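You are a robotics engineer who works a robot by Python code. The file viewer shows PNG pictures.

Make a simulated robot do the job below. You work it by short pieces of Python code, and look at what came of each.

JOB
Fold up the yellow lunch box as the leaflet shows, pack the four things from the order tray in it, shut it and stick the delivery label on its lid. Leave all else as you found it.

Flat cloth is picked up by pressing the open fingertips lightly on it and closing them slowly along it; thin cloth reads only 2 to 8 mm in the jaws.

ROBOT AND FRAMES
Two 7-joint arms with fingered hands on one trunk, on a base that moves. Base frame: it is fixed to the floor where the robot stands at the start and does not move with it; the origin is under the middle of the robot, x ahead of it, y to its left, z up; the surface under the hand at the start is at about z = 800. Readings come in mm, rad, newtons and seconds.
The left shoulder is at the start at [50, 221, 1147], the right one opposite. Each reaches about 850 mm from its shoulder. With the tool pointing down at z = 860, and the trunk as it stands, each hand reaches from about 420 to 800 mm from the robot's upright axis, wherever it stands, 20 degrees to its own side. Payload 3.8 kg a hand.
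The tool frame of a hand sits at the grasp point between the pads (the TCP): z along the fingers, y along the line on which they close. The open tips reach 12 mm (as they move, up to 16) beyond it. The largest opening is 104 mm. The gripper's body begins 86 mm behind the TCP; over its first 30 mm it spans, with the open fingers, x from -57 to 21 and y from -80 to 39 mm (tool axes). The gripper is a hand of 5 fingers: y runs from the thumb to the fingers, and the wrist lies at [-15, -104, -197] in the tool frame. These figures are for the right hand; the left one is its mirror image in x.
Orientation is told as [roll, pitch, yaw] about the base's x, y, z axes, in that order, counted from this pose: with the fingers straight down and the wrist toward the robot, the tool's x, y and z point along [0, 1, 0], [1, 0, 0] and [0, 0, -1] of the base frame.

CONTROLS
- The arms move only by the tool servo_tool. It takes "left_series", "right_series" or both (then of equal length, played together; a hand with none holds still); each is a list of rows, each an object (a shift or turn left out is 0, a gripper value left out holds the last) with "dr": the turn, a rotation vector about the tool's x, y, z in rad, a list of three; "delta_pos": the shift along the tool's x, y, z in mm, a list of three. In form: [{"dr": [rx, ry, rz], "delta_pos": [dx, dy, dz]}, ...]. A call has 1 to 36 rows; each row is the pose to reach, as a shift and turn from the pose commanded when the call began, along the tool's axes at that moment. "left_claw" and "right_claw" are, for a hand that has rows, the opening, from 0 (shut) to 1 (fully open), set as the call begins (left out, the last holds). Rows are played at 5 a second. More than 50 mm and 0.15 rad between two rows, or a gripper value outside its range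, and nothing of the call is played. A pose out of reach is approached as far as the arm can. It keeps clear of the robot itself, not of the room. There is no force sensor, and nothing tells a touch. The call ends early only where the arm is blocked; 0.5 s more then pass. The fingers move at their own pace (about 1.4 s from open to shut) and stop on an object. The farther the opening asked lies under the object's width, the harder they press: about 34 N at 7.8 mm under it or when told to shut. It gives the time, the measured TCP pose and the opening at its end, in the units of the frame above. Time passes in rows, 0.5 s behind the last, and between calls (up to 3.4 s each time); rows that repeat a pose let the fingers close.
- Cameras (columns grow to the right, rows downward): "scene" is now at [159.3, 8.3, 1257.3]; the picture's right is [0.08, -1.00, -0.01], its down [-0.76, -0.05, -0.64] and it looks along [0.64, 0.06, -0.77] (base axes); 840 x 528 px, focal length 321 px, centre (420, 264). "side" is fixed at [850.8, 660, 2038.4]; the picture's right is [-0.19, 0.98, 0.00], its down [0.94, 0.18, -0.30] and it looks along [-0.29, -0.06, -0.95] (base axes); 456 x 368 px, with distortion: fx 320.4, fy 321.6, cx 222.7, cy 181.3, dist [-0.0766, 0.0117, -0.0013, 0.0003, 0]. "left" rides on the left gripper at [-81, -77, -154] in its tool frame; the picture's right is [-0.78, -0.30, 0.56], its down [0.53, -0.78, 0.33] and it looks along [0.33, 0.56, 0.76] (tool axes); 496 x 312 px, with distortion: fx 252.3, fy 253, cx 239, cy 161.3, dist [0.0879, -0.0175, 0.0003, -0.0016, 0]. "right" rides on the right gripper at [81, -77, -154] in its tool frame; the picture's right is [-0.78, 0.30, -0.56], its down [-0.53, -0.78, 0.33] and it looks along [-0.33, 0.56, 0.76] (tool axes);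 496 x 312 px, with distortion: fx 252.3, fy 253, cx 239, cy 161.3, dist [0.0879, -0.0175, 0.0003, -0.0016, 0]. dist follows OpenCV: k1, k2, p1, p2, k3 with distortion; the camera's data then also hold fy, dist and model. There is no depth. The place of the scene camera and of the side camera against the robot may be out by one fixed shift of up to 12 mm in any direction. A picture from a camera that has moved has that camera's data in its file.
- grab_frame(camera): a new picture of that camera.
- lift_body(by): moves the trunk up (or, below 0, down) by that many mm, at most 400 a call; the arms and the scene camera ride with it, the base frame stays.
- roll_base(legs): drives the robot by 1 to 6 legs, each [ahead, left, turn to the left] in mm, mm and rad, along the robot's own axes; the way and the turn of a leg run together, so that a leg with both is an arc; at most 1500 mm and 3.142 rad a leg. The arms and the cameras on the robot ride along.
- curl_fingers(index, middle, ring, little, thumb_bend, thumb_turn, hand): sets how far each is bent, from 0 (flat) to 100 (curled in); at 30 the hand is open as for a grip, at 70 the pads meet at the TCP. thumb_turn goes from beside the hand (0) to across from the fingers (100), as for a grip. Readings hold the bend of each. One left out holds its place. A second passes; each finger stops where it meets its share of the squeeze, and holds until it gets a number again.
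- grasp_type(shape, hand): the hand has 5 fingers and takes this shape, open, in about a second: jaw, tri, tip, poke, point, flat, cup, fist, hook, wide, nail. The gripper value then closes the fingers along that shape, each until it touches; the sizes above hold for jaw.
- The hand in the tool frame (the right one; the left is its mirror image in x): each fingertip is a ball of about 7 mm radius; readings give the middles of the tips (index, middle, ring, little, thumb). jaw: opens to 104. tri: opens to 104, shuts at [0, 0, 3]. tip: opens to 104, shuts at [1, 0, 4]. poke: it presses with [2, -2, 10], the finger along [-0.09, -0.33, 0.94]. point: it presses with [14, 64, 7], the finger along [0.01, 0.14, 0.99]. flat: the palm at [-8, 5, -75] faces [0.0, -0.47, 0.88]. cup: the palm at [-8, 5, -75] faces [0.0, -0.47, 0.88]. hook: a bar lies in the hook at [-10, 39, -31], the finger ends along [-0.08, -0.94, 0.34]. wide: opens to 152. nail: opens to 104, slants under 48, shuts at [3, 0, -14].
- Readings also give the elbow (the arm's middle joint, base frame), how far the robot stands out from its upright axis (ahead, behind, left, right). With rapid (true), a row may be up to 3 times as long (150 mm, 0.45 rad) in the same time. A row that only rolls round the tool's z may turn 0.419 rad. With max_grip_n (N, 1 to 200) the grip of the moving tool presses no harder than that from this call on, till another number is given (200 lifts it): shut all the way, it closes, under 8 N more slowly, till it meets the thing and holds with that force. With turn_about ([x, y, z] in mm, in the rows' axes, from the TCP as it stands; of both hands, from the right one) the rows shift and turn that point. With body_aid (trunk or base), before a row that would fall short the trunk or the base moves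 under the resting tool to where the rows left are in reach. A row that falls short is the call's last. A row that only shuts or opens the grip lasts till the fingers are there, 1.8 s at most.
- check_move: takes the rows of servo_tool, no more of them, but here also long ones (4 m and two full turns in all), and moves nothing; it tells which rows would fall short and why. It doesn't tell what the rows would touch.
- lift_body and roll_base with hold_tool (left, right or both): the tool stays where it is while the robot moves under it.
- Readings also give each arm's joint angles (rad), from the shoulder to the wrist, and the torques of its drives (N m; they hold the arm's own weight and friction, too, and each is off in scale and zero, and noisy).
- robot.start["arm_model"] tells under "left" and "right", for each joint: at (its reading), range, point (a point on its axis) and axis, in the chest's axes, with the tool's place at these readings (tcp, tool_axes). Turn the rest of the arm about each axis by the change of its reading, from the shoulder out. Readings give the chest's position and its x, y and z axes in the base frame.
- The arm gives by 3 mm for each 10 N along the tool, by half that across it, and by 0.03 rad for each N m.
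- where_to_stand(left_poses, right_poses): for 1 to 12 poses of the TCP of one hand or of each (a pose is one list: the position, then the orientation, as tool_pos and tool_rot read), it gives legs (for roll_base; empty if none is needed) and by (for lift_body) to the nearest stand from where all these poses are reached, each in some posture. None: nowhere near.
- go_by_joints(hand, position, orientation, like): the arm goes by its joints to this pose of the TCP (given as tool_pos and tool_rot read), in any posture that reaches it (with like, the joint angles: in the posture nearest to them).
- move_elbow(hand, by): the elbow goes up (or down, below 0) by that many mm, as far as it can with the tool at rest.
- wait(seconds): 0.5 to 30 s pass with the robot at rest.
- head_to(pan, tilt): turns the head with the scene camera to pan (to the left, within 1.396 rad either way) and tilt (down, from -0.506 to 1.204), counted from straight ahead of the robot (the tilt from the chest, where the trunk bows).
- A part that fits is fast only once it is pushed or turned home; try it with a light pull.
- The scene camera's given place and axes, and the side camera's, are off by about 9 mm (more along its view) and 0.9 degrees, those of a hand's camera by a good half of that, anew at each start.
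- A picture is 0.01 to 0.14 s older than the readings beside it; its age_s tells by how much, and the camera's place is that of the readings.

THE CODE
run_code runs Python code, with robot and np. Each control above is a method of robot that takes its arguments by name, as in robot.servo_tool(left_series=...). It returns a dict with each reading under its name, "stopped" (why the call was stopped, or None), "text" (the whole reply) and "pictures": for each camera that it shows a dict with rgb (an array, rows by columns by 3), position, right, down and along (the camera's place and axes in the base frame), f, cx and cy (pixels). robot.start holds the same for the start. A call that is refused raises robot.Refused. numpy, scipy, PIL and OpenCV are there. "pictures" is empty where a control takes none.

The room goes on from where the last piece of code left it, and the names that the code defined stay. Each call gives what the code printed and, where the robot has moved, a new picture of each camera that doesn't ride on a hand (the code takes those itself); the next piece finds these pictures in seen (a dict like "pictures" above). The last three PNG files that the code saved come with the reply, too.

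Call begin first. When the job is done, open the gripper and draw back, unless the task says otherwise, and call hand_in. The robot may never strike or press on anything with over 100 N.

Request:
begin()

```text
The code runs in /workdir/runs/start0.
t: 0.0
left_tool_pos: [416.7, 426.6, 1075.8]
left_tool_rot: [0.0, 0.0, 0.001]
left_finger_gap: 103.9
left_shape: jaw
left_bend: [30.0, 30.0, 30.0, 30.0, 30.0, 97.0]
left_fingertips: [[-5.4, 58.2, 2.5], [11.4, 58.7, 3.9], [28.3, 59.6, 0.1], [42.7, 57.1, -18.7], [-0.9, -59.3, 1.9]]
left_joint angles: [0.422, 0.984, 0.518, 2.086, 1.121, -1.897, 0.182]
left_joint torques: [6.05, 12.97, 2.86, 1.83, -0.25, 0.93, -0.03]
left_elbow: [116.7, 473.7, 1010.5]
right_tool_pos: [466.2, -3.2, 1085.9]
right_tool_rot: [0.0, 0.0, -0.001]
right_finger_gap: 103.3
right_shape: jaw
right_bend: [30.0, 30.0, 30.0, 30.0, 30.0, 97.0]
right_fingertips: [[6.2, 57.7, 2.7], [-10.9, 58.7, 4.1], [-27.9, 59.1, -0.3], [-43.0, 56.3, -18.3], [0.4, -58.9, 1.6]]
right_joint angles: [1.752, 0.454, -1.201, 1.96, -2.053, 1.827, -1.801]
right_joint torques: [13.42, 0.0, 6.87, -0.56, -0.49, -0.32, 0.04]
right_elbow: [322.1, -324.9, 1168.8]
trunk travel left (down, up): [-225.0, 231.0]
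robot x, y, heading: [-1.7, 0.9, -0.004]
stands out: [542.0, 316.0, 543.0, 388.0]
chest position: [10.7, 1.1, 1152.9]
chest axes: [[0.99, 0.0, -0.1411], [0.0, 1.0, -0.0001], [0.1411, 0.0001, 0.99]]
head pan, tilt: [0.08, 0.731]
at 0 s; pictures: scene, side
```

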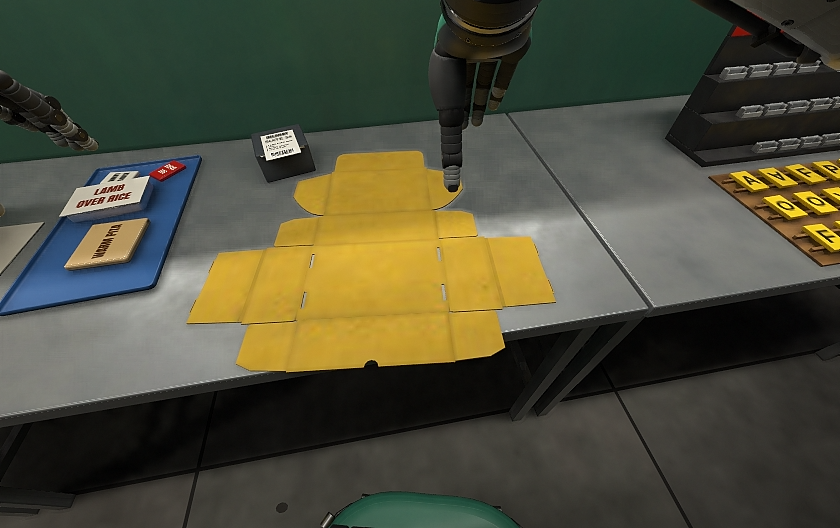

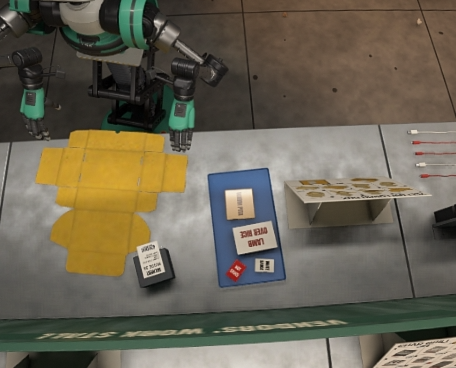

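```python
from PIL import Image
import json
print(robot.start.keys())
for k,v in robot.start.items():
    if k not in('pictures','text'): print(k,v)
for k,p in robot.start['pictures'].items():
    print(k,{a:b for a,b in p.items() if a!='rgb'})
    Image.fromarray(p['rgb']).save(f's0_{k}.png')
r=robot.head_to(pan=1.0,tilt=0.5)
print(r['text'])
```

```text
dict_keys(['stopped', 'text', 't', 'left_tool_pos', 'left_tool_rot', 'left_finger_gap', 'left_shape', 'left_bend', 'left_fingertips', 'left_joint angles', 'left_joint torques', 'left_elbow', 'right_tool_pos', 'right_tool_rot', 'right_finger_gap', 'right_shape', 'right_bend', 'right_fingertips', 'right_joint angles', 'right_joint torques', 'right_elbow', 'trunk travel left (down, up)', 'robot x, y, heading', 'stands out', 'chest position', 'chest axes', 'head pan, tilt', 'pictures', 'arm_model'])
stopped None
t 0.0
left_tool_pos [416.7, 426.6, 1075.8]
left_tool_rot [0.0, 0.0, 0.001]
left_finger_gap 103.9
left_shape jaw
left_bend [30.0, 30.0, 30.0, 30.0, 30.0, 97.0]
left_fingertips [[-5.4, 58.2, 2.5], [11.4, 58.7, 3.9], [28.3, 59.6, 0.1], [42.7, 57.1, -18.7], [-0.9, -59.3, 1.9]]
left_joint angles [0.422, 0.984, 0.518, 2.086, 1.121, -1.897, 0.182]
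left_joint torques [6.05, 12.97, 2.86, 1.83, -0.25, 0.93, -0.03]
left_elbow [116.7, 473.7, 1010.5]
right_tool_pos [466.2, -3.2, 1085.9]
right_tool_rot [0.0, 0.0, -0.001]
right_finger_gap 103.3
right_shape jaw
right_bend [30.0, 30.0, 30.0, 30.0, 30.0, 97.0]
right_fingertips [[6.2, 57.7, 2.7], [-10.9, 58.7, 4.1], [-27.9, 59.1, -0.3], [-43.0, 56.3, -18.3], [0.4, -58.9, 1.6]]
right_joint angles [1.752, 0.454, -1.201, 1.96, -2.053, 1.827, -1.801]
right_joint torques [13.42, 0.0, 6.87, -0.56, -0.49, -0.32, 0.04]
right_elbow [322.1, -324.9, 1168.8]
trunk travel left (down, up) [-225.0, 231.0]
robot x, y, heading [-1.7, 0.9, -0.004]
stands out [542.0, 316.0, 543.0, 388.0]
chest position [10.7, 1.1, 1152.9]
chest axes [[0.99, 0.0, -0.1411], [0.0, 1.0, -0.0001], [0.1411, 0.0001, 0.99]]
head pan, tilt [0.08, 0.731]
arm_model {'left': {'at': [0.42202, 0.98489, 0.51819, 2.08514, 1.1205, -1.89647, 0.18186], 'range': [[-1.15192, 2.96706], [-0.40143, 2.56563], [-2.56563, 2.56563], [0.03491, 2.51327], [-2.86234, 2.86234], [-2.00713, 2.00713], [-3.00197, 3.00197]], 'point': [[39.7, 152.0, 0.2], [39.7, 221.0, 0.3], [59.6, 294.0, -43.9], [124.3, 472.4, -125.4], [184.5, 479.8, -34.7], [280.6, 441.6, 162.9], [319.6, 441.6, 124.1]], 'axis': [[0.0, -1.0, -0.0001], [0.9121, 0.0, 0.4099], [-0.2267, -0.8332, 0.5043], [0.7485, -0.4803, -0.4572], [-0.431, 0.1715, -0.8859], [-0.1279, -0.9835, -0.1282], [-0.7084, 0.0001, 0.7058]], 'slides': [False, False, False, False, False, False, False], 'tcp': [411.8, 426.6, -17.7], 'tool_axes': [[0.0001, 1.0, 0.0], [0.99, -0.0001, 0.141], [0.141, 0.0, -0.99]]}, 'right': {'at': [1.75283, 0.45466, -1.20114, 1.95983, -2.05268, 1.82684, -1.80188], 'range': [[-1.15192, 2.96706], [-0.40143, 2.56563], [-2.56563, 2.56563], [0.03491, 2.51327], [-2.86234, 2.86234], [-2.00713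, 2.00713], [-3.00197, 3.00197]], 'point': [[39.7, -152.2, 0.2], [39.7, -221.2, 0.2], [117.1, -259.7, 14.5], [307.7, -324.7, 60.4], [333.2, -228.5, 105.0], [328.1, -18.4, 179.8], [367.0, -18.4, 141.0]], 'axis': [[0.0, -1.0, -0.0001], [0.1812, 0.0001, -0.9834], [0.8836, -0.4391, 0.1628], [-0.325, -0.3247, 0.8882], [-0.0231, 0.9417, 0.3357], [-0.6871, 0.229, -0.6895], [0.7084, 0.0001, -0.7059]], 'slides': [False, False, False, False, False, False, False], 'tcp': [459.3, -3.4, -0.7], 'tool_axes': [[-0.0001, 1.0, 0.0], [0.99, 0.0001, 0.1409], [0.1409, 0.0, -0.99]]}}
scene {'position': array([ 159.3,    8.3, 1257.3]), 'right': array([ 0.079 , -0.9968, -0.0112]), 'down': array([-0.7638, -0.0534, -0.6432]), 'along': array([ 0.6405,  0.0594, -0.7656]), 'f': 320.8, 'cx': 420.0, 'cy': 264.0, 'age_s': 0.116}
right {'position': array([ 388.4,   77.9, 1239.9]), 'right': array([ 0.2955, -0.7763,  0.5568]), 'down': array([-0.7767, -0.5345, -0.3331]), 'along': array([ 0.5562, -0.334 , -0.761 ]), 'f': 252.3, 'cx': 239.0, 'cy': 161.3, 'fy': 253.0, 'dist': array([ 0.0879, -0.0175,  0.0003, -0.0016,  0.    ]), 'model': 'radial', 'age_s': 0.091}
left {'position': array([ 339.8,  346.7, 1231.7]), 'right': array([-0.2959, -0.7766, -0.5562]), 'down': array([-0.7769,  0.5345, -0.3329]), 'along': array([ 0.5558,  0.3336, -0.7615]), 'f': 252.3, 'cx': 239.0, 'cy': 161.3, 'fy': 253.0, 'dist': array([ 0.0879, -0.0175,  0.0003, -0.0016,  0.    ]), 'model': 'radial', 'age_s': 0.099}
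side {'position': array([ 850.8,  660. , 2038.4]), 'right': array([-0.1887,  0.982 ,  0.    ]), 'down': array([ 0.9369,  0.18  , -0.2996]), 'along': array([-0.2942, -0.0565, -0.9541]), 'f': 320.4, 'cx': 222.7, 'cy': 181.3, 'fy': 321.6, 'dist': array([-0.0766,  0.0117, -0.0013,  0.0003,  0.    ]), 'model': 'radial', 'age_s': 0.108}
t: 1.6
left_tool_pos: [416.6, 426.6, 1075.8]
left_tool_rot: [0.0, 0.0, 0.001]
left_finger_gap: 103.9
left_shape: jaw
left_bend: [30.0, 30.0, 30.0, 30.0, 30.0, 97.0]
left_fingertips: [[-5.4, 58.2, 2.5], [11.4, 58.7, 3.9], [28.3, 59.6, 0.1], [42.7, 57.1, -18.7], [-0.9, -59.3, 1.9]]
left_joint angles: [0.422, 0.984, 0.518, 2.086, 1.121, -1.897, 0.182]
left_joint torques: [6.2, 13.2, 2.85, 1.67, -0.25, 0.94, -0.03]
left_elbow: [116.7, 473.7, 1010.5]
right_tool_pos: [466.2, -3.2, 1085.9]
right_tool_rot: [0.0, 0.0, -0.001]
right_finger_gap: 103.3
right_shape: jaw
right_bend: [30.0, 30.0, 30.0, 30.0, 30.0, 97.0]
right_fingertips: [[6.2, 57.7, 2.7], [-10.9, 58.7, 4.1], [-27.9, 59.1, -0.3], [-43.0, 56.3, -18.3], [0.4, -58.9, 1.6]]
right_joint angles: [1.752, 0.454, -1.201, 1.96, -2.053, 1.827, -1.801]
right_joint torques: [13.37, 0.18, 6.91, -0.59, -0.47, -0.34, 0.03]
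right_elbow: [322.1, -324.9, 1168.8]
trunk travel left (down, up): [-225.0, 231.0]
robot x, y, heading: [-1.7, 0.9, -0.004]
stands out: [542.0, 316.0, 543.0, 388.0]
chest position: [10.7, 1.1, 1152.9]
chest axes: [[0.99, 0.0, -0.141], [0.0, 1.0, -0.0001], [0.141, 0.0001, 0.99]]
head pan, tilt: [0.998, 0.501]
at 2 s; pictures: scene, side, s0_right.png, s0_left.png, s0_side.png
```

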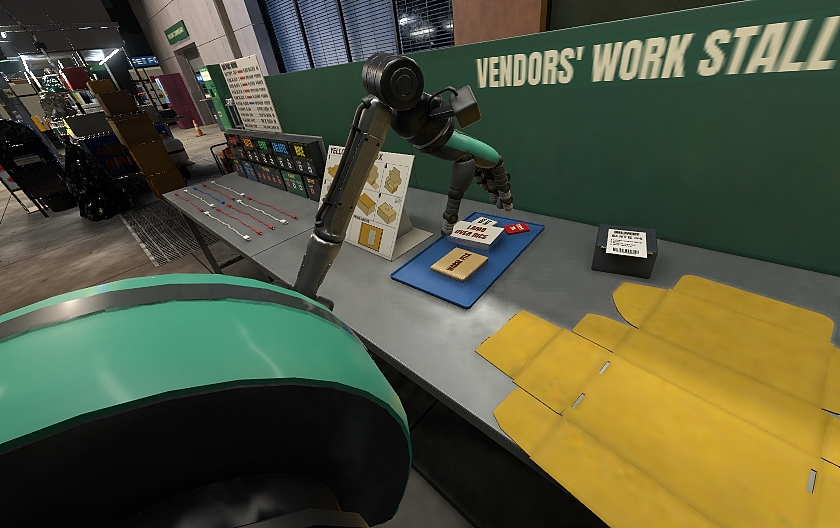

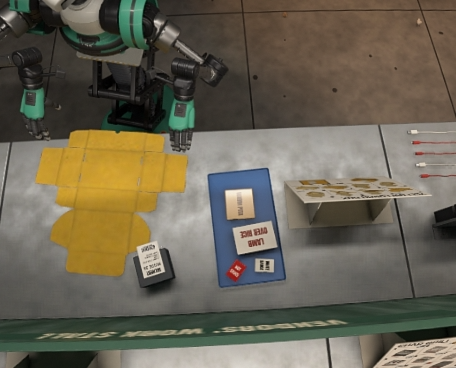

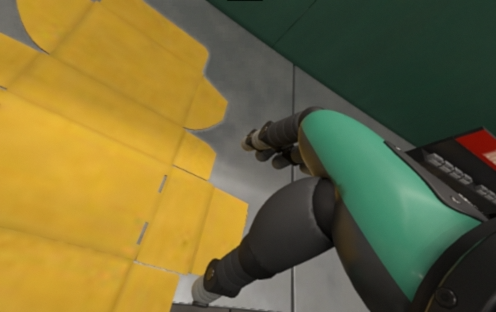

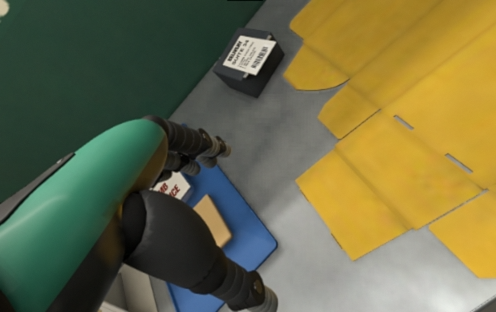

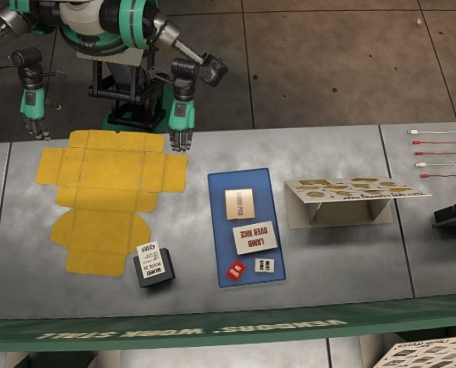

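```python
import cv2, numpy as np
from scipy.spatial.transform import Rotation as Rot
np.set_printoptions(precision=1,suppress=True,linewidth=160)
def ray(p,u,v):
    f=p['f']; fy=p.get('fy',f)
    if 'dist' in p and p['dist'] is not None:
        K=np.array([[f,0,p['cx']],[0,fy,p['cy']],[0,0,1.]])
        x,y=cv2.undistortPoints(np.array([[[u,v]]],float),K,np.array(p['dist'],float))[0,0]
    else:
        x,y=(u-p['cx'])/f,(v-p['cy'])/fy
    d=np.array(p['along'])+x*np.array(p['right'])+y*np.array(p['down'])
    return np.array(p['position'],float),d/np.linalg.norm(d)
def onz(p,u,v,z=800):
    o,d=ray(p,u,v); return o+d*(z-o[2])/d[2]
def proj(p,P):
    P=np.atleast_2d(np.array(P,float))-p['position']
    zz=P@p['along']; x=P@p['right']/zz; y=P@p['down']/zz
    if 'dist' in p and p['dist'] is not None:
        k1,k2,p1,p2,k3=p['dist']; r2=x*x+y*y; g=1+k1*r2+k2*r2*r2+k3*r2**3
        x,y=x*g+2*p1*x*y+p2*(r2+2*x*x), y*g+p1*(r2+2*y*y)+2*p2*x*y
    return np.c_[p['cx']+p['f']*x,p['cy']+p.get('fy',p['f'])*y]
def tri(obs):
    A=np.zeros((3,3));b=np.zeros(3)
    for p,u,v in obs:
        o,d=ray(p,u,v);M=np.eye(3)-np.outer(d,d);A+=M;b+=M@o
    X=np.linalg.solve(A,b)
    return X,[float(np.linalg.norm(np.cross(X-ray(p,u,v)[0],ray(p,u,v)[1])).round(1)) for p,u,v in obs]
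def crop(p,box,s,name):
    im=Image.fromarray(p['rgb']).crop(box); im=im.resize((int(im.width*s),int(im.height*s)),Image.LANCZOS); im.save(name)
def ortho(p,x0,x1,y0,y1,z=800,s=2,name=None,grid=50):
    # up=+x, left=+y
    xs=x1-np.arange(int((x1-x0)*s))/s; ys=y1-np.arange(int((y1-y0)*s))/s
    X,Y=np.meshgrid(xs,ys,indexing='ij')
    uv=proj(p,np.c_[X.ravel(),Y.ravel(),np.full(X.size,z)]).reshape(X.shape+(2,)).astype(np.float32)
    im=cv2.remap(p['rgb'],uv[...,0],uv[...,1],cv2.INTER_CUBIC)
    if grid:
        for x in range(int(np.ceil(x0/grid)*grid),int(x1)+1,grid):
            r=int((x1-x)*s); cv2.line(im,(0,r),(12,r),(255,0,0),1); cv2.putText(im,str(x),(13,r+4),0,0.4,(255,255,255),1)
            for y in range(int(np.ceil(y0/grid)*grid),int(y1)+1,grid):
                cv2.drawMarker(im,(int((y1-y)*s),r),(0,0,255),0,5,1)
        for y in range(int(np.ceil(y0/grid)*grid),int(y1)+1,grid):
            c=int((y1-y)*s); cv2.line(im,(c,0),(c,12),(255,0,0),1); cv2.putText(im,str(y),(c-12,24),0,0.4,(255,255,255),1)
    if name: Image.fromarray(im).save(name)
    return im
S0=robot.start['pictures']
ortho(S0['scene'],230,900,-250,700,s=1.4,name='a.png')
ortho(S0['side'],230,900,-250,1300,s=1,name='b.png')
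print(tri([(seen['scene'],414,155),(S0['side'],284,180)]))
print(tri([(seen['scene'],390,260),(S0['side'],288,183)]))
```

```text
(array([ 521.7,  788. , 1088.4]), [4.6, 4.6])
(array([429.4, 845.7, 798. ]), [4.6, 4.6])
at 2 s; pictures: a.png, b.png
```

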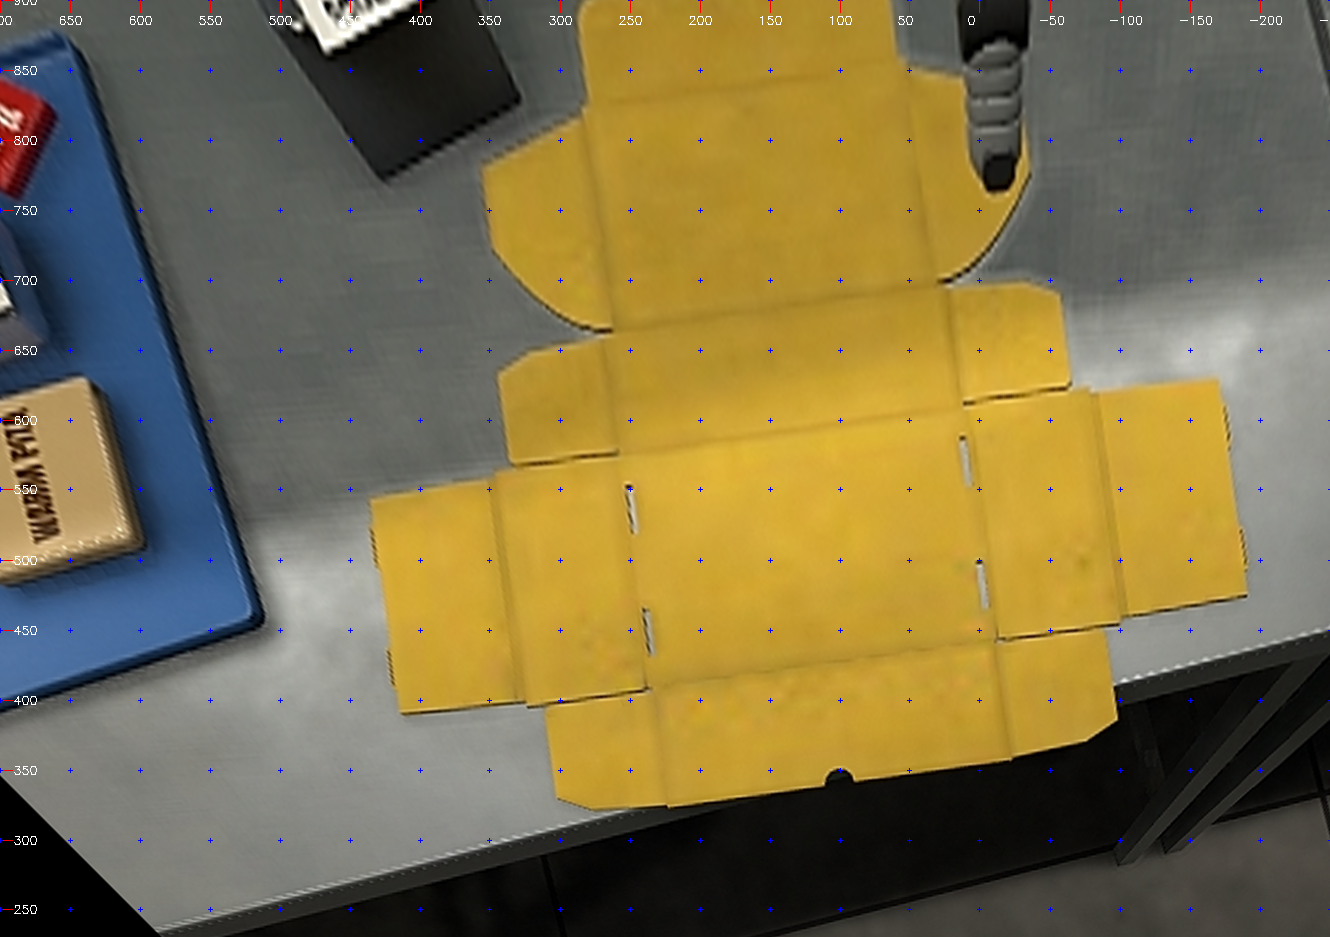

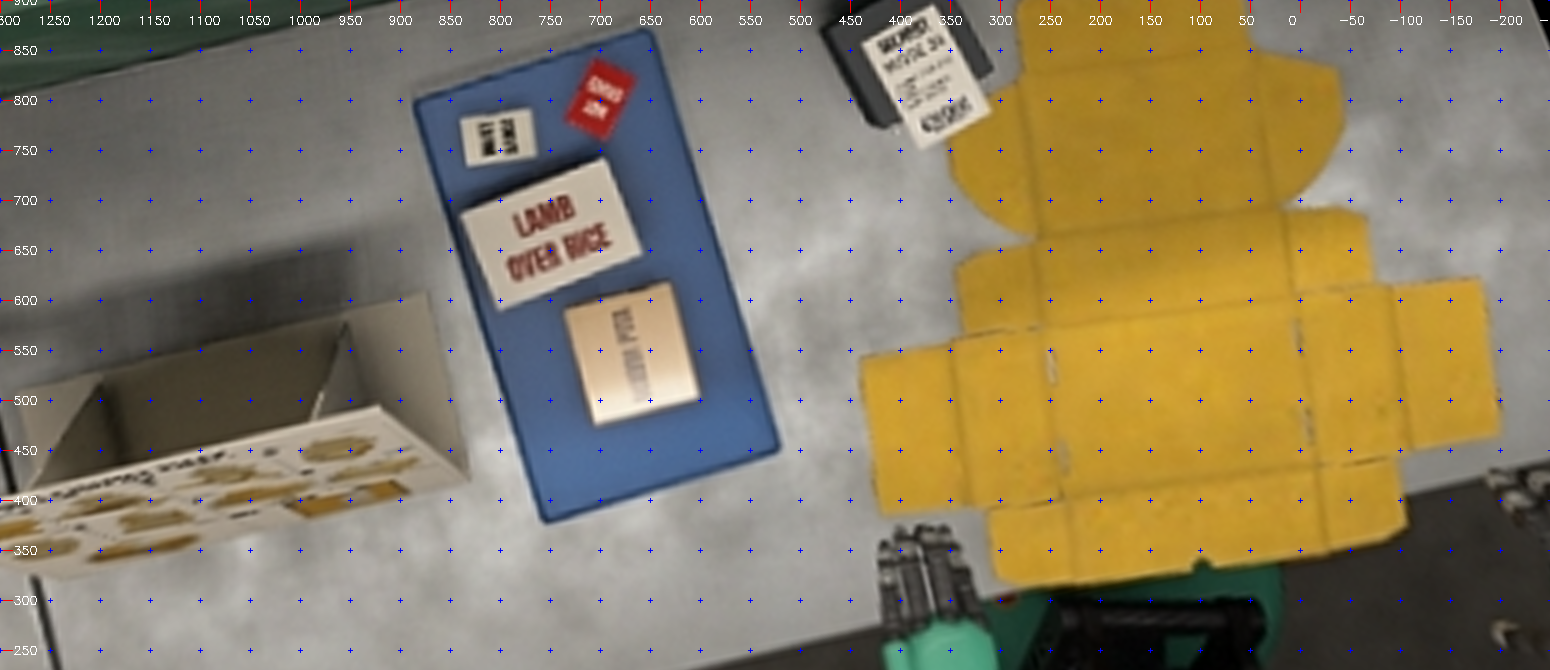

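```python
R0=np.array([[0,1,0],[1,0,0],[0,0,-1.]]).T
def R_of(rpy): return Rot.from_euler('xyz',rpy).as_matrix()@R0
def rpy_of(R): return Rot.from_matrix(R@R0.T).as_euler('xyz')
ST={'r':robot.start}
def upd(r):
    ST['r']=r; return r
def pose(h): 
    r=ST['r']; return np.array(r[h+'_tool_pos'],float),R_of(r[h+'_tool_rot'])
def brief(r=None):
    r=r or ST['r']
    print('t',r['t'],'stopped',r['stopped'],'base',r['robot x, y, heading'])
    for h in('left','right'):
        print(' ',h,r[h+'_tool_pos'],r[h+'_tool_rot'],'gap',r[h+'_finger_gap'],r[h+'_shape'],'elbow',r[h+'_elbow'])
upd(robot.lift_body(by=120)); brief()
upd(robot.roll_base(legs=[[-180,0,0],[0,0,0.25],[0,900,0]])); brief()
upd(robot.head_to(pan=0.0,tilt=0.6)); print(ST['r']['text'])
```

```text
t 3.7 stopped None base [-1.7, 0.9, -0.004]
  left [417.7, 426.2, 1194.9] [-0.003, 0.001, 0.001] gap 103.9 jaw elbow [93.0, 479.1, 1148.1]
  right [465.0, -3.1, 1205.3] [0.004, 0.0, 0.001] gap 103.3 jaw elbow [287.8, -331.3, 1326.0]
t 11.5 stopped None base [-411.1, 853.5, 0.283]
  left [-127.9, 1380.9, 1195.8] [-0.007, 0.002, 0.281] gap 103.9 jaw elbow [-450.8, 1339.9, 1146.8]
  right [37.9, 982.3, 1207.4] [0.0, 0.0, 0.28] gap 103.8 jaw elbow [-42.5, 618.5, 1326.6]
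t: 13.1
left_tool_pos: [-127.9, 1379.6, 1196.7]
left_tool_rot: [-0.005, 0.002, 0.281]
left_finger_gap: 103.9
left_shape: jaw
left_bend: [30.0, 30.0, 30.0, 30.0, 30.0, 97.0]
left_fingertips: [[-5.4, 58.2, 2.5], [11.4, 58.7, 3.9], [28.3, 59.6, 0.1], [42.7, 57.1, -18.7], [-0.9, -59.3, 1.9]]
left_joint angles: [0.391, 1.023, 0.379, 2.002, 1.105, -1.815, 0.19]
left_joint torques: [6.88, 12.95, 3.17, 1.94, -0.25, 0.95, -0.03]
left_elbow: [-447.3, 1339.1, 1145.3]
right_tool_pos: [38.2, 980.7, 1206.3]
right_tool_rot: [0.001, 0.0, 0.28]
right_finger_gap: 103.8
right_shape: jaw
right_bend: [30.0, 30.0, 30.0, 30.0, 30.0, 97.0]
right_fingertips: [[6.2, 57.7, 2.7], [-10.9, 58.7, 4.1], [-27.9, 59.1, -0.3], [-43.0, 56.3, -18.3], [0.4, -58.9, 1.6]]
right_joint angles: [1.792, 0.48, -1.381, 1.864, -1.969, 1.655, -1.813]
right_joint torques: [13.8, 0.11, 7.25, -1.28, -0.5, -0.35, 0.03]
right_elbow: [-42.5, 618.5, 1326.6]
trunk travel left (down, up): [-344.0, 113.0]
robot x, y, heading: [-411.1, 853.4, 0.283]
stands out: [542.0, 356.0, 547.0, 392.0]
chest position: [-429.4, 849.4, 1273.3]
chest axes: [[0.9602, 0.277, -0.0351], [-0.2772, 0.9608, -0.0001], [0.0337, 0.0098, 0.9994]]
head pan, tilt: [0.002, 0.6]
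at 13 s; pictures: scene, side
```

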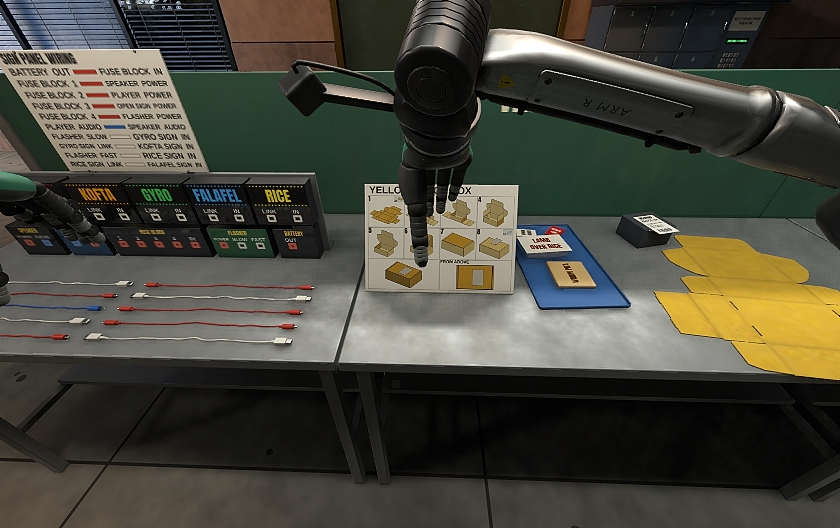

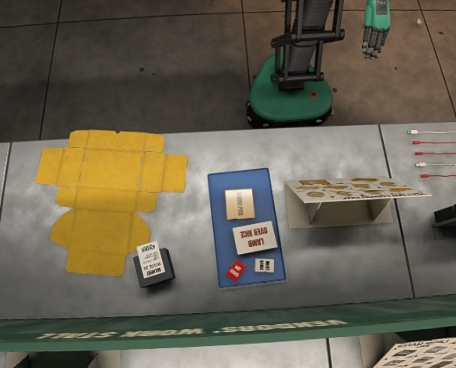

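```python
CMD={}
def sync(h=None):
    for k in ([h] if h else ('left','right')): CMD[k]=pose(k)
def interp(p0,Ra,p1,Rb,step,rstep,nmin=1):
    rv=Rot.from_matrix(Ra.T@Rb).as_rotvec()
    n=max(nmin,int(np.ceil(max(np.linalg.norm(p1-p0)/step,np.linalg.norm(rv)/rstep)-1e-9)))
    return [(p0+(p1-p0)*i/n, Ra@Rot.from_rotvec(rv*i/n).as_matrix()) for i in range(1,n+1)]
def rows_of(h,ps):
    p0,Ra=CMD[h]
    return [{'delta_pos':[float(x) for x in Ra.T@(p-p0)],'dr':[float(x) for x in Rot.from_matrix(Ra.T@R).as_rotvec()]} for p,R in ps]
def play(left=None,right=None,lclaw=None,rclaw=None,quiet=False,**kw):
    P={'left':left,'right':right}; P={k:list(v) for k,v in P.items() if v}
    n=max(len(v) for v in P.values())
    for k in P: P[k]+= [P[k][-1]]*(n-len(P[k]))
    for i in range(0,n,36):
        a={k+'_series':rows_of(k,v[i:i+36]) for k,v in P.items()}
        if lclaw is not None: a['left_claw']=lclaw
        if rclaw is not None: a['right_claw']=rclaw
        r=upd(robot.servo_tool(**a,**kw))
        for k,v in P.items(): CMD[k]=v[i:i+36][-1]
        if r['stopped']:
            print('STOPPED',r['stopped']); 
            for k in P: sync(k)
            break
    if not quiet:
        for k in P:
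            p,R=pose(k); print(k,p,np.round(r[k+'_tool_rot'],3).tolist(),'err',p-P[k][-1][0],'%.3f'%Rot.from_matrix(R.T@P[k][-1][1]).magnitude(),'gap',r[k+'_finger_gap'])
    return r
def path(h,wps,step=40,rstep=0.13):
    p,R=CMD[h]; out=[]
    for w in wps:
        q,Q=(w if isinstance(w,tuple) else (w,None))
        q=p if q is None else np.array(q,float); Q=R if Q is None else Q
        out+=interp(p,R,q,Q,step,rstep); p,R=q,Q
    return out
def mv(h,p=None,R=None,claw=None,step=40,rstep=0.13,**kw):
    ps=path(h,[(p,R)],step,rstep)
    return play(**{h:ps,h[0]+'claw':claw},**kw)
def rob(v):
    x,y,t=ST['r']['robot x, y, heading']; c,s=np.cos(t),np.sin(t)
    return np.array([x+c*v[0]-s*v[1],y+s*v[0]+c*v[1],v[2]])
def grab(c):
    r=robot.grab_frame(camera=c); return r['pictures'][c]
sync()
r=mv('right',rob([417,-427,1196]))
print(r['text']); print(r['pictures'].keys())
```

```text
right [ 107.4  557.7 1193.7] [0.002, -0.001, 0.283] err [-1.1 -2.1 -2.3] 0.003 gap 103.8
t: 15.9
left_tool_pos: [-127.8, 1379.8, 1196.5]
left_tool_rot: [-0.005, 0.002, 0.281]
left_finger_gap: 103.9
left_shape: jaw
left_bend: [30.0, 30.0, 30.0, 30.0, 30.0, 97.0]
left_fingertips: [[-5.4, 58.2, 2.5], [11.4, 58.7, 3.9], [28.3, 59.6, 0.1], [42.7, 57.1, -18.7], [-0.9, -59.3, 1.9]]
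left_joint angles: [0.391, 1.023, 0.379, 2.002, 1.105, -1.815, 0.19]
left_joint torques: [6.83, 13.45, 3.09, 1.99, -0.25, 0.95, -0.02]
left_elbow: [-447.3, 1339.1, 1145.3]
right_tool_pos: [107.4, 557.7, 1193.7]
right_tool_rot: [0.002, -0.001, 0.283]
right_finger_gap: 103.8
right_shape: jaw
right_bend: [30.0, 30.0, 30.0, 30.0, 30.0, 97.0]
right_fingertips: [[6.2, 57.7, 2.7], [-10.9, 58.7, 4.1], [-27.9, 59.1, -0.3], [-43.0, 56.3, -18.3], [0.4, -58.9, 1.6]]
right_joint angles: [1.599, 1.71, -1.201, 2.005, -1.611, 1.281, -2.824]
right_joint torques: [6.03, -0.34, 7.33, -0.61, -0.04, -0.8, 0.07]
right_elbow: [-261.5, 361.2, 1282.1]
right joints allow a turn about the tool's z of: [1.222, 0.0]
trunk travel left (down, up): [-344.0, 113.0]
robot x, y, heading: [-411.1, 853.4, 0.283]
stands out: [493.0, 356.0, 547.0, 575.0]
chest position: [-429.3, 849.6, 1273.3]
chest axes: [[0.9602, 0.277, -0.0352], [-0.2771, 0.9608, -0.0003], [0.0338, 0.01, 0.9994]]
head pan, tilt: [0.002, 0.6]
dict_keys([])
at 16 s; pictures: scene, side
```

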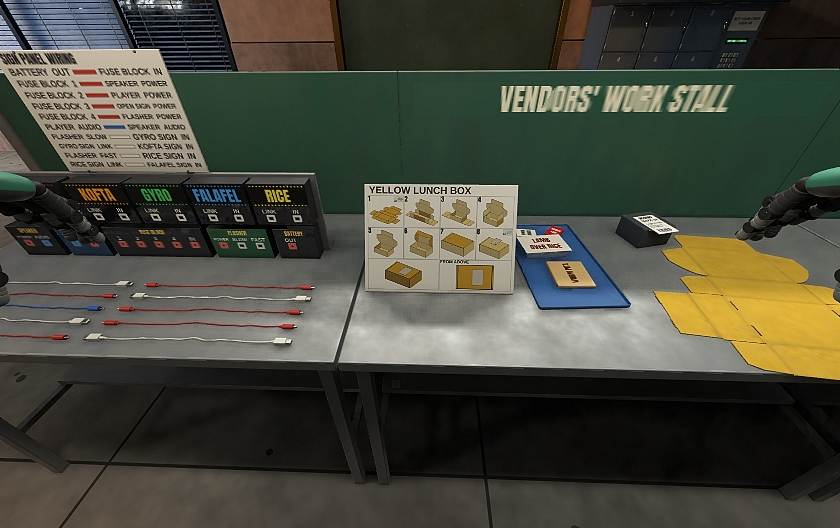

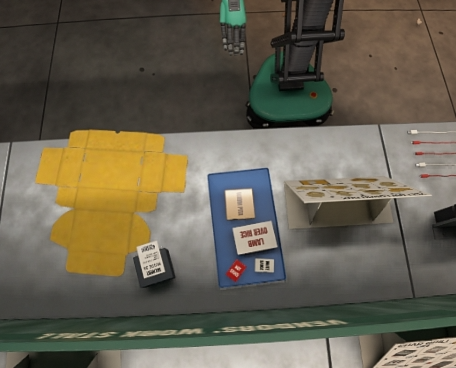

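```python
upd(robot.roll_base(legs=[[270,0,0]])); brief()
upd(robot.lift_body(by=-120)); brief()
upd(robot.head_to(pan=-0.05,tilt=0.6))
p=grab('scene'); 
print(p['position'])
crop(p,(220,100,640,420),3,'a.png')
```

```text
t 19.0 stopped None base [-150.0, 932.4, 0.28]
  left [135.4, 1454.7, 1197.3] [-0.003, 0.002, 0.277] gap 103.9 jaw elbow [-188.9, 1416.3, 1147.5]
  right [366.7, 630.7, 1196.0] [0.001, 0.001, 0.277] gap 103.8 jaw elbow [-4.2, 440.0, 1279.7]
t 21.0 stopped None base [-150.0, 932.4, 0.28]
  left [133.4, 1453.2, 1078.4] [-0.001, -0.005, 0.278] gap 103.9 jaw elbow [-177.4, 1422.7, 1016.8]
  right [367.1, 632.0, 1076.8] [-0.001, -0.006, 0.28] gap 103.8 jaw elbow [-23.5, 446.8, 1218.8]
[  14.1  970.6 1268. ]
at 22 s; pictures: scene, side, a.png
```

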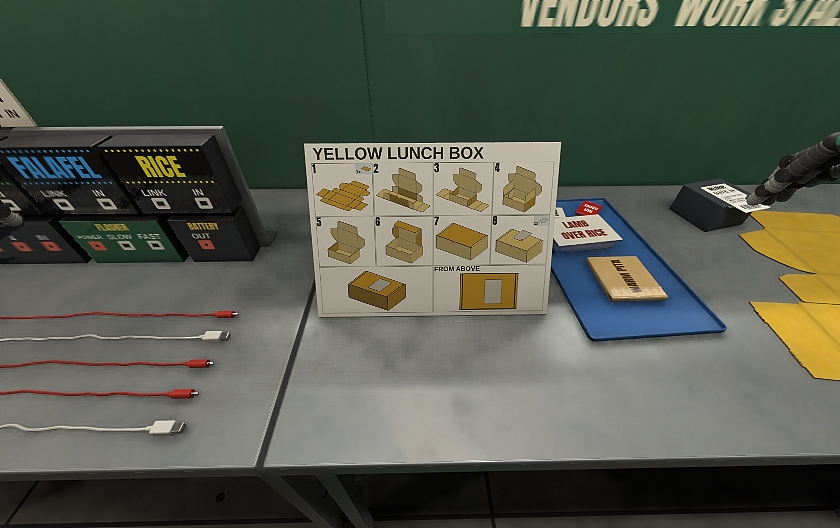

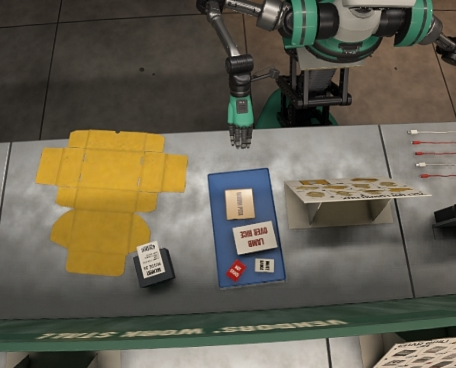

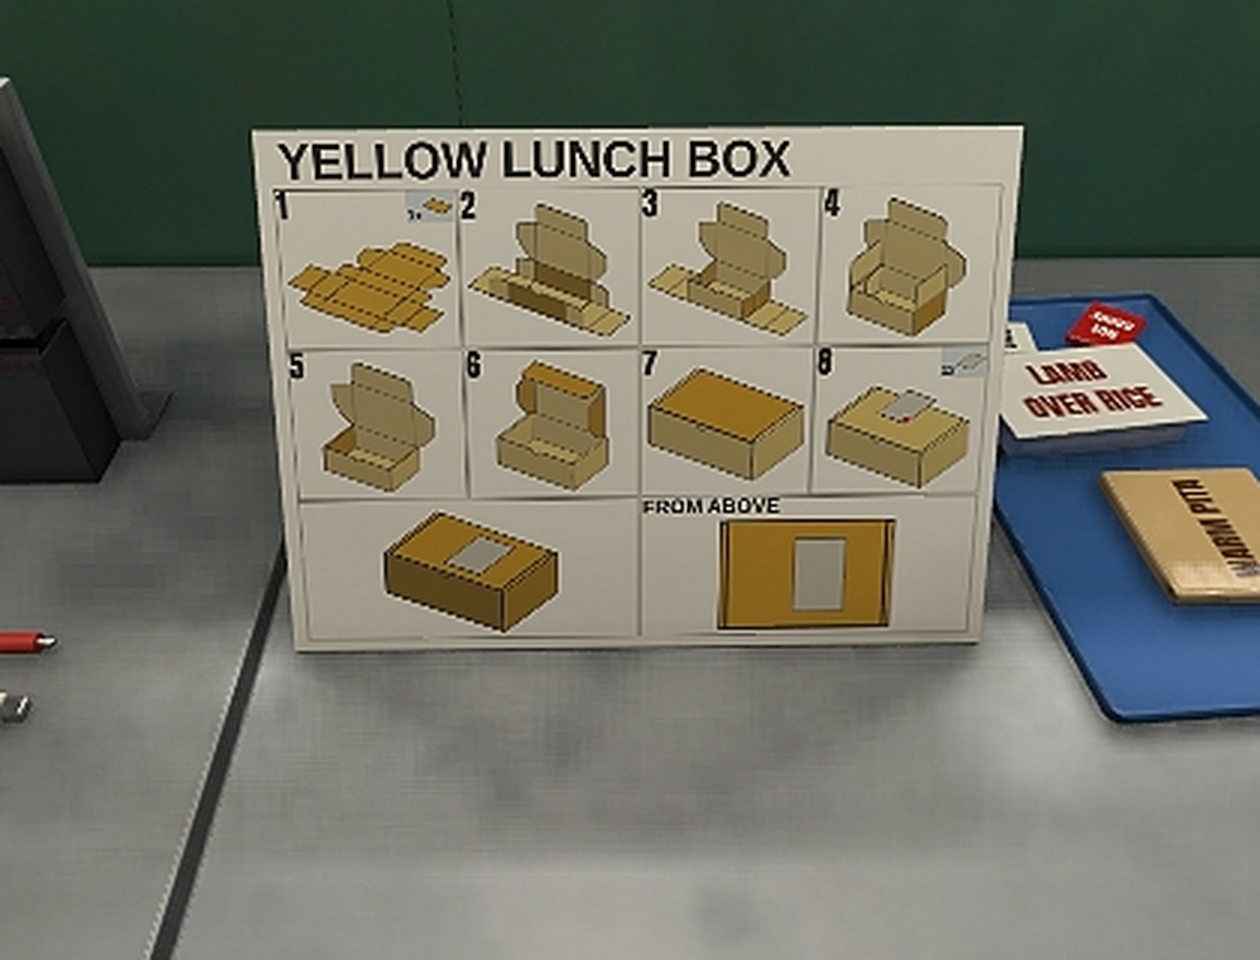

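```python
upd(robot.lift_body(by=-130,hold_tool='both')); brief()
upd(robot.head_to(pan=-0.05,tilt=0.25))
p=grab('scene'); 
print(p['position']); print(ST['r']['text'])
crop(p,(220,120,640,440),3.5,'a.png')
```

```text
t 24.6 stopped None base [-150.1, 932.3, 0.28]
  left [134.0, 1453.2, 1077.3] [-0.001, -0.003, 0.278] gap 103.9 jaw elbow [-172.5, 1457.9, 1012.8]
  right [366.3, 632.0, 1076.7] [-0.001, -0.006, 0.28] gap 103.8 jaw elbow [19.3, 471.7, 1094.7]
[ 107.7  996.9 1125.4]
t: 25.8
left_tool_pos: [133.3, 1454.0, 1076.2]
left_tool_rot: [-0.001, -0.003, 0.278]
left_finger_gap: 103.9
left_shape: jaw
left_bend: [30.0, 30.0, 30.0, 30.0, 30.0, 97.0]
left_fingertips: [[-5.4, 58.2, 2.5], [11.4, 58.7, 3.9], [28.3, 59.6, 0.1], [42.7, 57.1, -18.7], [-0.9, -59.3, 1.9]]
left_joint angles: [0.81, 1.55, 0.48, 1.89, 1.648, -1.861, 0.325]
left_joint torques: [4.42, 13.62, 3.1, -1.33, -0.36, 0.93, -0.03]
left_elbow: [-172.5, 1457.9, 1012.8]
right_tool_pos: [366.5, 632.4, 1075.2]
right_tool_rot: [-0.001, -0.004, 0.28]
right_finger_gap: 103.8
right_shape: jaw
right_bend: [30.0, 30.0, 30.0, 30.0, 30.0, 97.0]
right_fingertips: [[6.2, 57.7, 2.7], [-10.9, 58.7, 4.1], [-27.9, 59.1, -0.3], [-43.0, 56.3, -18.3], [0.4, -58.9, 1.6]]
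right_joint angles: [1.183, 2.007, -0.18, 1.897, -1.155, 1.466, -2.922]
right_joint torques: [3.15, 6.94, 5.76, -2.95, 0.1, -0.92, 0.04]
right_elbow: [19.3, 471.7, 1094.7]
trunk travel left (down, up): [-94.0, 363.0]
robot x, y, heading: [-150.1, 932.3, 0.28]
stands out: [492.0, 371.0, 574.0, 559.0]
chest position: [-84.4, 947.5, 1006.6]
chest axes: [[0.9058, 0.2591, -0.3353], [-0.275, 0.9614, 0.0], [0.3223, 0.0922, 0.9421]]
head pan, tilt: [-0.049, 0.251]
at 26 s; pictures: scene, side, a.png
```

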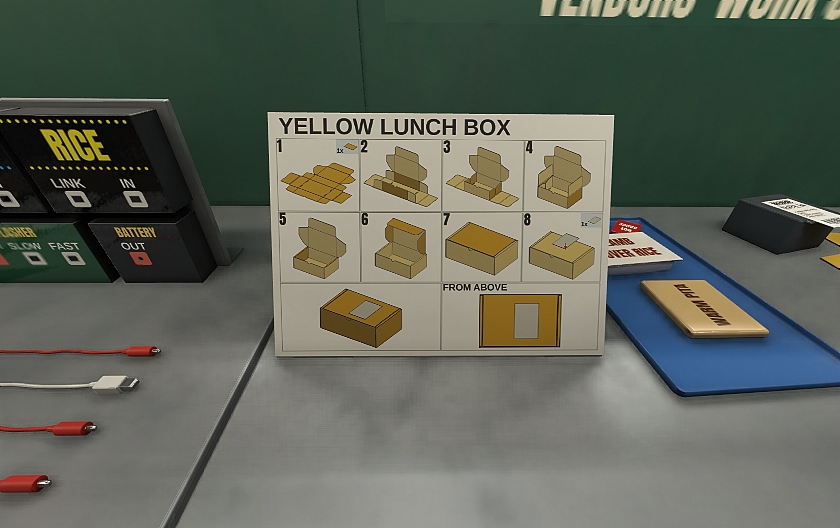

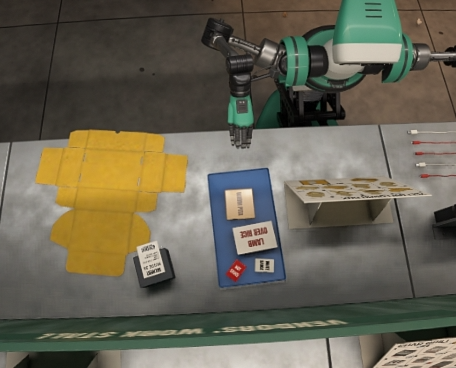

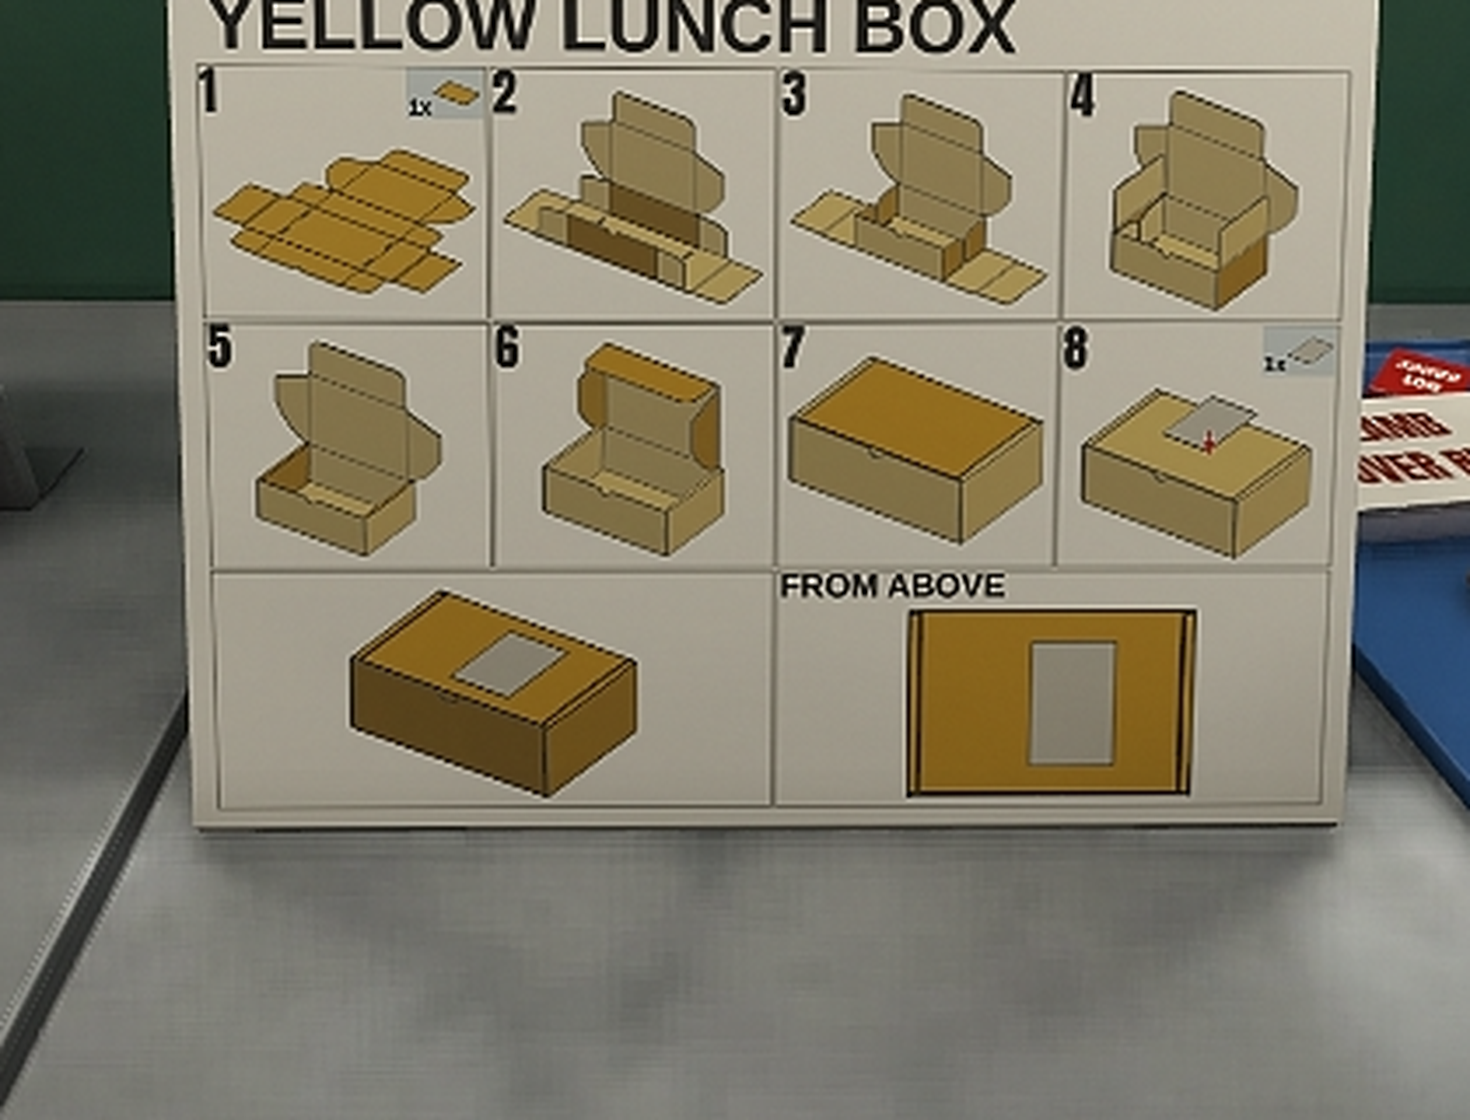

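```python
LEAF=p; Image.fromarray(p['rgb']).save('leaf.png')
upd(robot.lift_body(by=130,hold_tool='both'))
upd(robot.lift_body(by=100)); brief()
def legto(x,y,t):
    x0,y0,t0=ST['r']['robot x, y, heading']; c,s=np.cos(t0),np.sin(t0)
    return [[float(c*(x-x0)+s*(y-y0)),float(-s*(x-x0)+c*(y-y0)),0],[0,0,float(t-t0)]]
upd(robot.roll_base(legs=[[-100,0,0]]))
upd(robot.roll_base(legs=legto(-30,50,0.13))); brief()
upd(robot.head_to(pan=0,tilt=0.8)); sync()
```

```text
t 30.2 stopped None base [-150.2, 932.3, 0.28]
  left [134.4, 1453.2, 1175.2] [-0.002, -0.002, 0.28] gap 103.9 jaw elbow [-192.7, 1414.8, 1132.0]
  right [365.8, 631.1, 1173.6] [0.0, 0.004, 0.281] gap 103.8 jaw elbow [-17.9, 442.6, 1320.3]
t 38.3 stopped None base [-24.7, 73.6, 0.15]
  left [322.8, 558.5, 1175.4] [-0.002, -0.002, 0.148] gap 103.9 jaw elbow [-2.8, 560.1, 1130.6]
  right [447.5, -288.2, 1175.7] [0.0, 0.002, 0.147] gap 103.8 jaw elbow [36.2, -427.2, 1323.9]
at 40 s; pictures: scene, side, leaf.png
```

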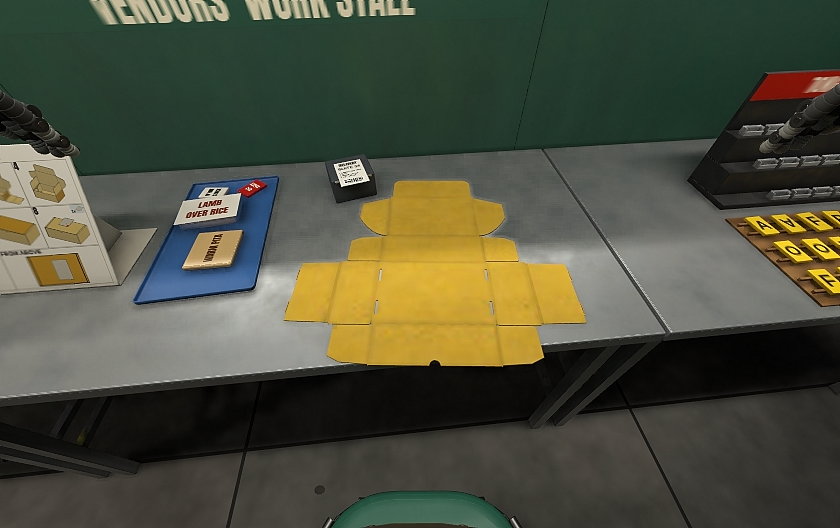

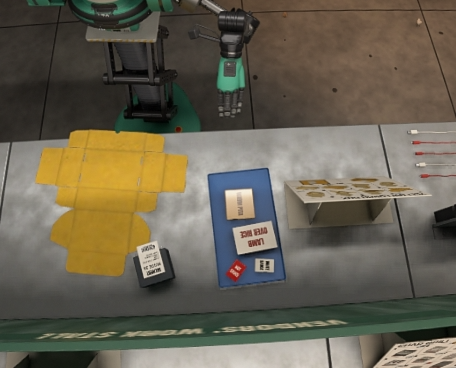

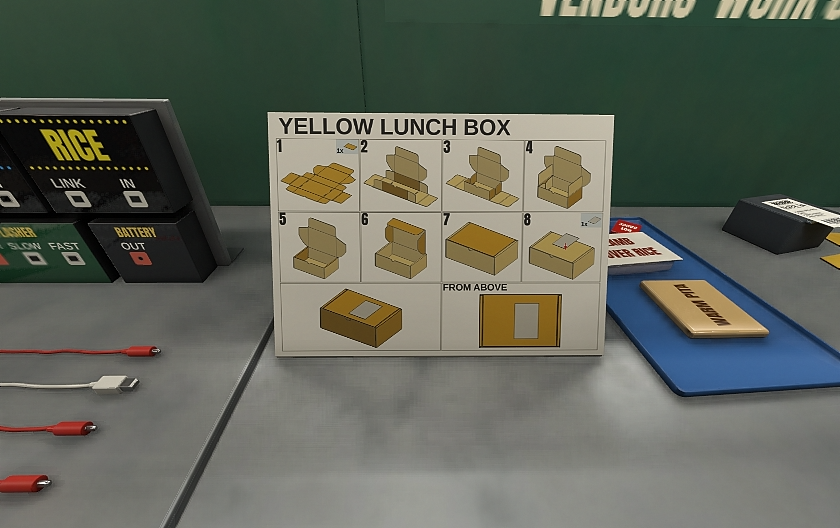

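```python
PICS={}
PICS['hi']=grab('scene')
upd(robot.lift_body(by=-100)); sync()
upd(robot.lift_body(by=-100,hold_tool='both')); brief()
upd(robot.head_to(pan=0,tilt=0.55)); sync()
p=PICS['lo']=grab('scene'); print(p['position'])
ortho(p,300,960,-230,480,s=1.8,name='a.png')
print(ST['r']['text'])
```

```text
t 43.6 stopped None base [-24.7, 73.5, 0.151]
  left [323.4, 556.7, 1076.2] [-0.002, -0.004, 0.15] gap 103.9 jaw elbow [27.9, 597.2, 1005.5]
  right [447.3, -289.4, 1075.1] [0.002, 0.0, 0.15] gap 103.8 jaw elbow [48.9, -394.7, 1153.8]
[ 199.3  107.1 1144. ]
t: 44.8
left_tool_pos: [323.6, 556.3, 1075.7]
left_tool_rot: [-0.002, -0.004, 0.15]
left_finger_gap: 103.9
left_shape: jaw
left_bend: [30.0, 30.0, 30.0, 30.0, 30.0, 97.0]
left_fingertips: [[-5.4, 58.2, 2.5], [11.4, 58.7, 3.9], [28.3, 59.6, 0.1], [42.7, 57.1, -18.7], [-0.9, -59.3, 1.9]]
left_joint angles: [0.721, 1.375, 0.496, 1.969, 1.497, -1.899, 0.319]
left_joint torques: [4.8, 12.89, 3.08, -0.47, -0.35, 0.93, -0.03]
left_elbow: [27.9, 597.2, 1005.5]
right_tool_pos: [447.4, -289.4, 1075.2]
right_tool_rot: [0.001, 0.002, 0.149]
right_finger_gap: 103.8
right_shape: jaw
right_bend: [30.0, 30.0, 30.0, 30.0, 30.0, 97.0]
right_fingertips: [[6.2, 57.7, 2.7], [-10.9, 58.7, 4.1], [-27.9, 59.1, -0.3], [-43.0, 56.3, -18.3], [0.4, -58.9, 1.6]]
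right_joint angles: [1.091, 2.126, -0.332, 1.969, -1.094, 1.253, -2.964]
right_joint torques: [2.97, 7.06, 6.19, -3.51, 0.16, -0.93, 0.05]
right_elbow: [48.9, -394.7, 1153.8]
trunk travel left (down, up): [-123.0, 333.0]
robot x, y, heading: [-24.6, 73.6, 0.151]
stands out: [493.0, 325.0, 576.0, 545.0]
chest position: [26.7, 81.1, 1045.3]
chest axes: [[0.9495, 0.1415, -0.2801], [-0.1474, 0.9891, 0.0], [0.277, 0.0413, 0.96]]
head pan, tilt: [0.0, 0.548]
at 45 s; pictures: scene, side, a.png
```

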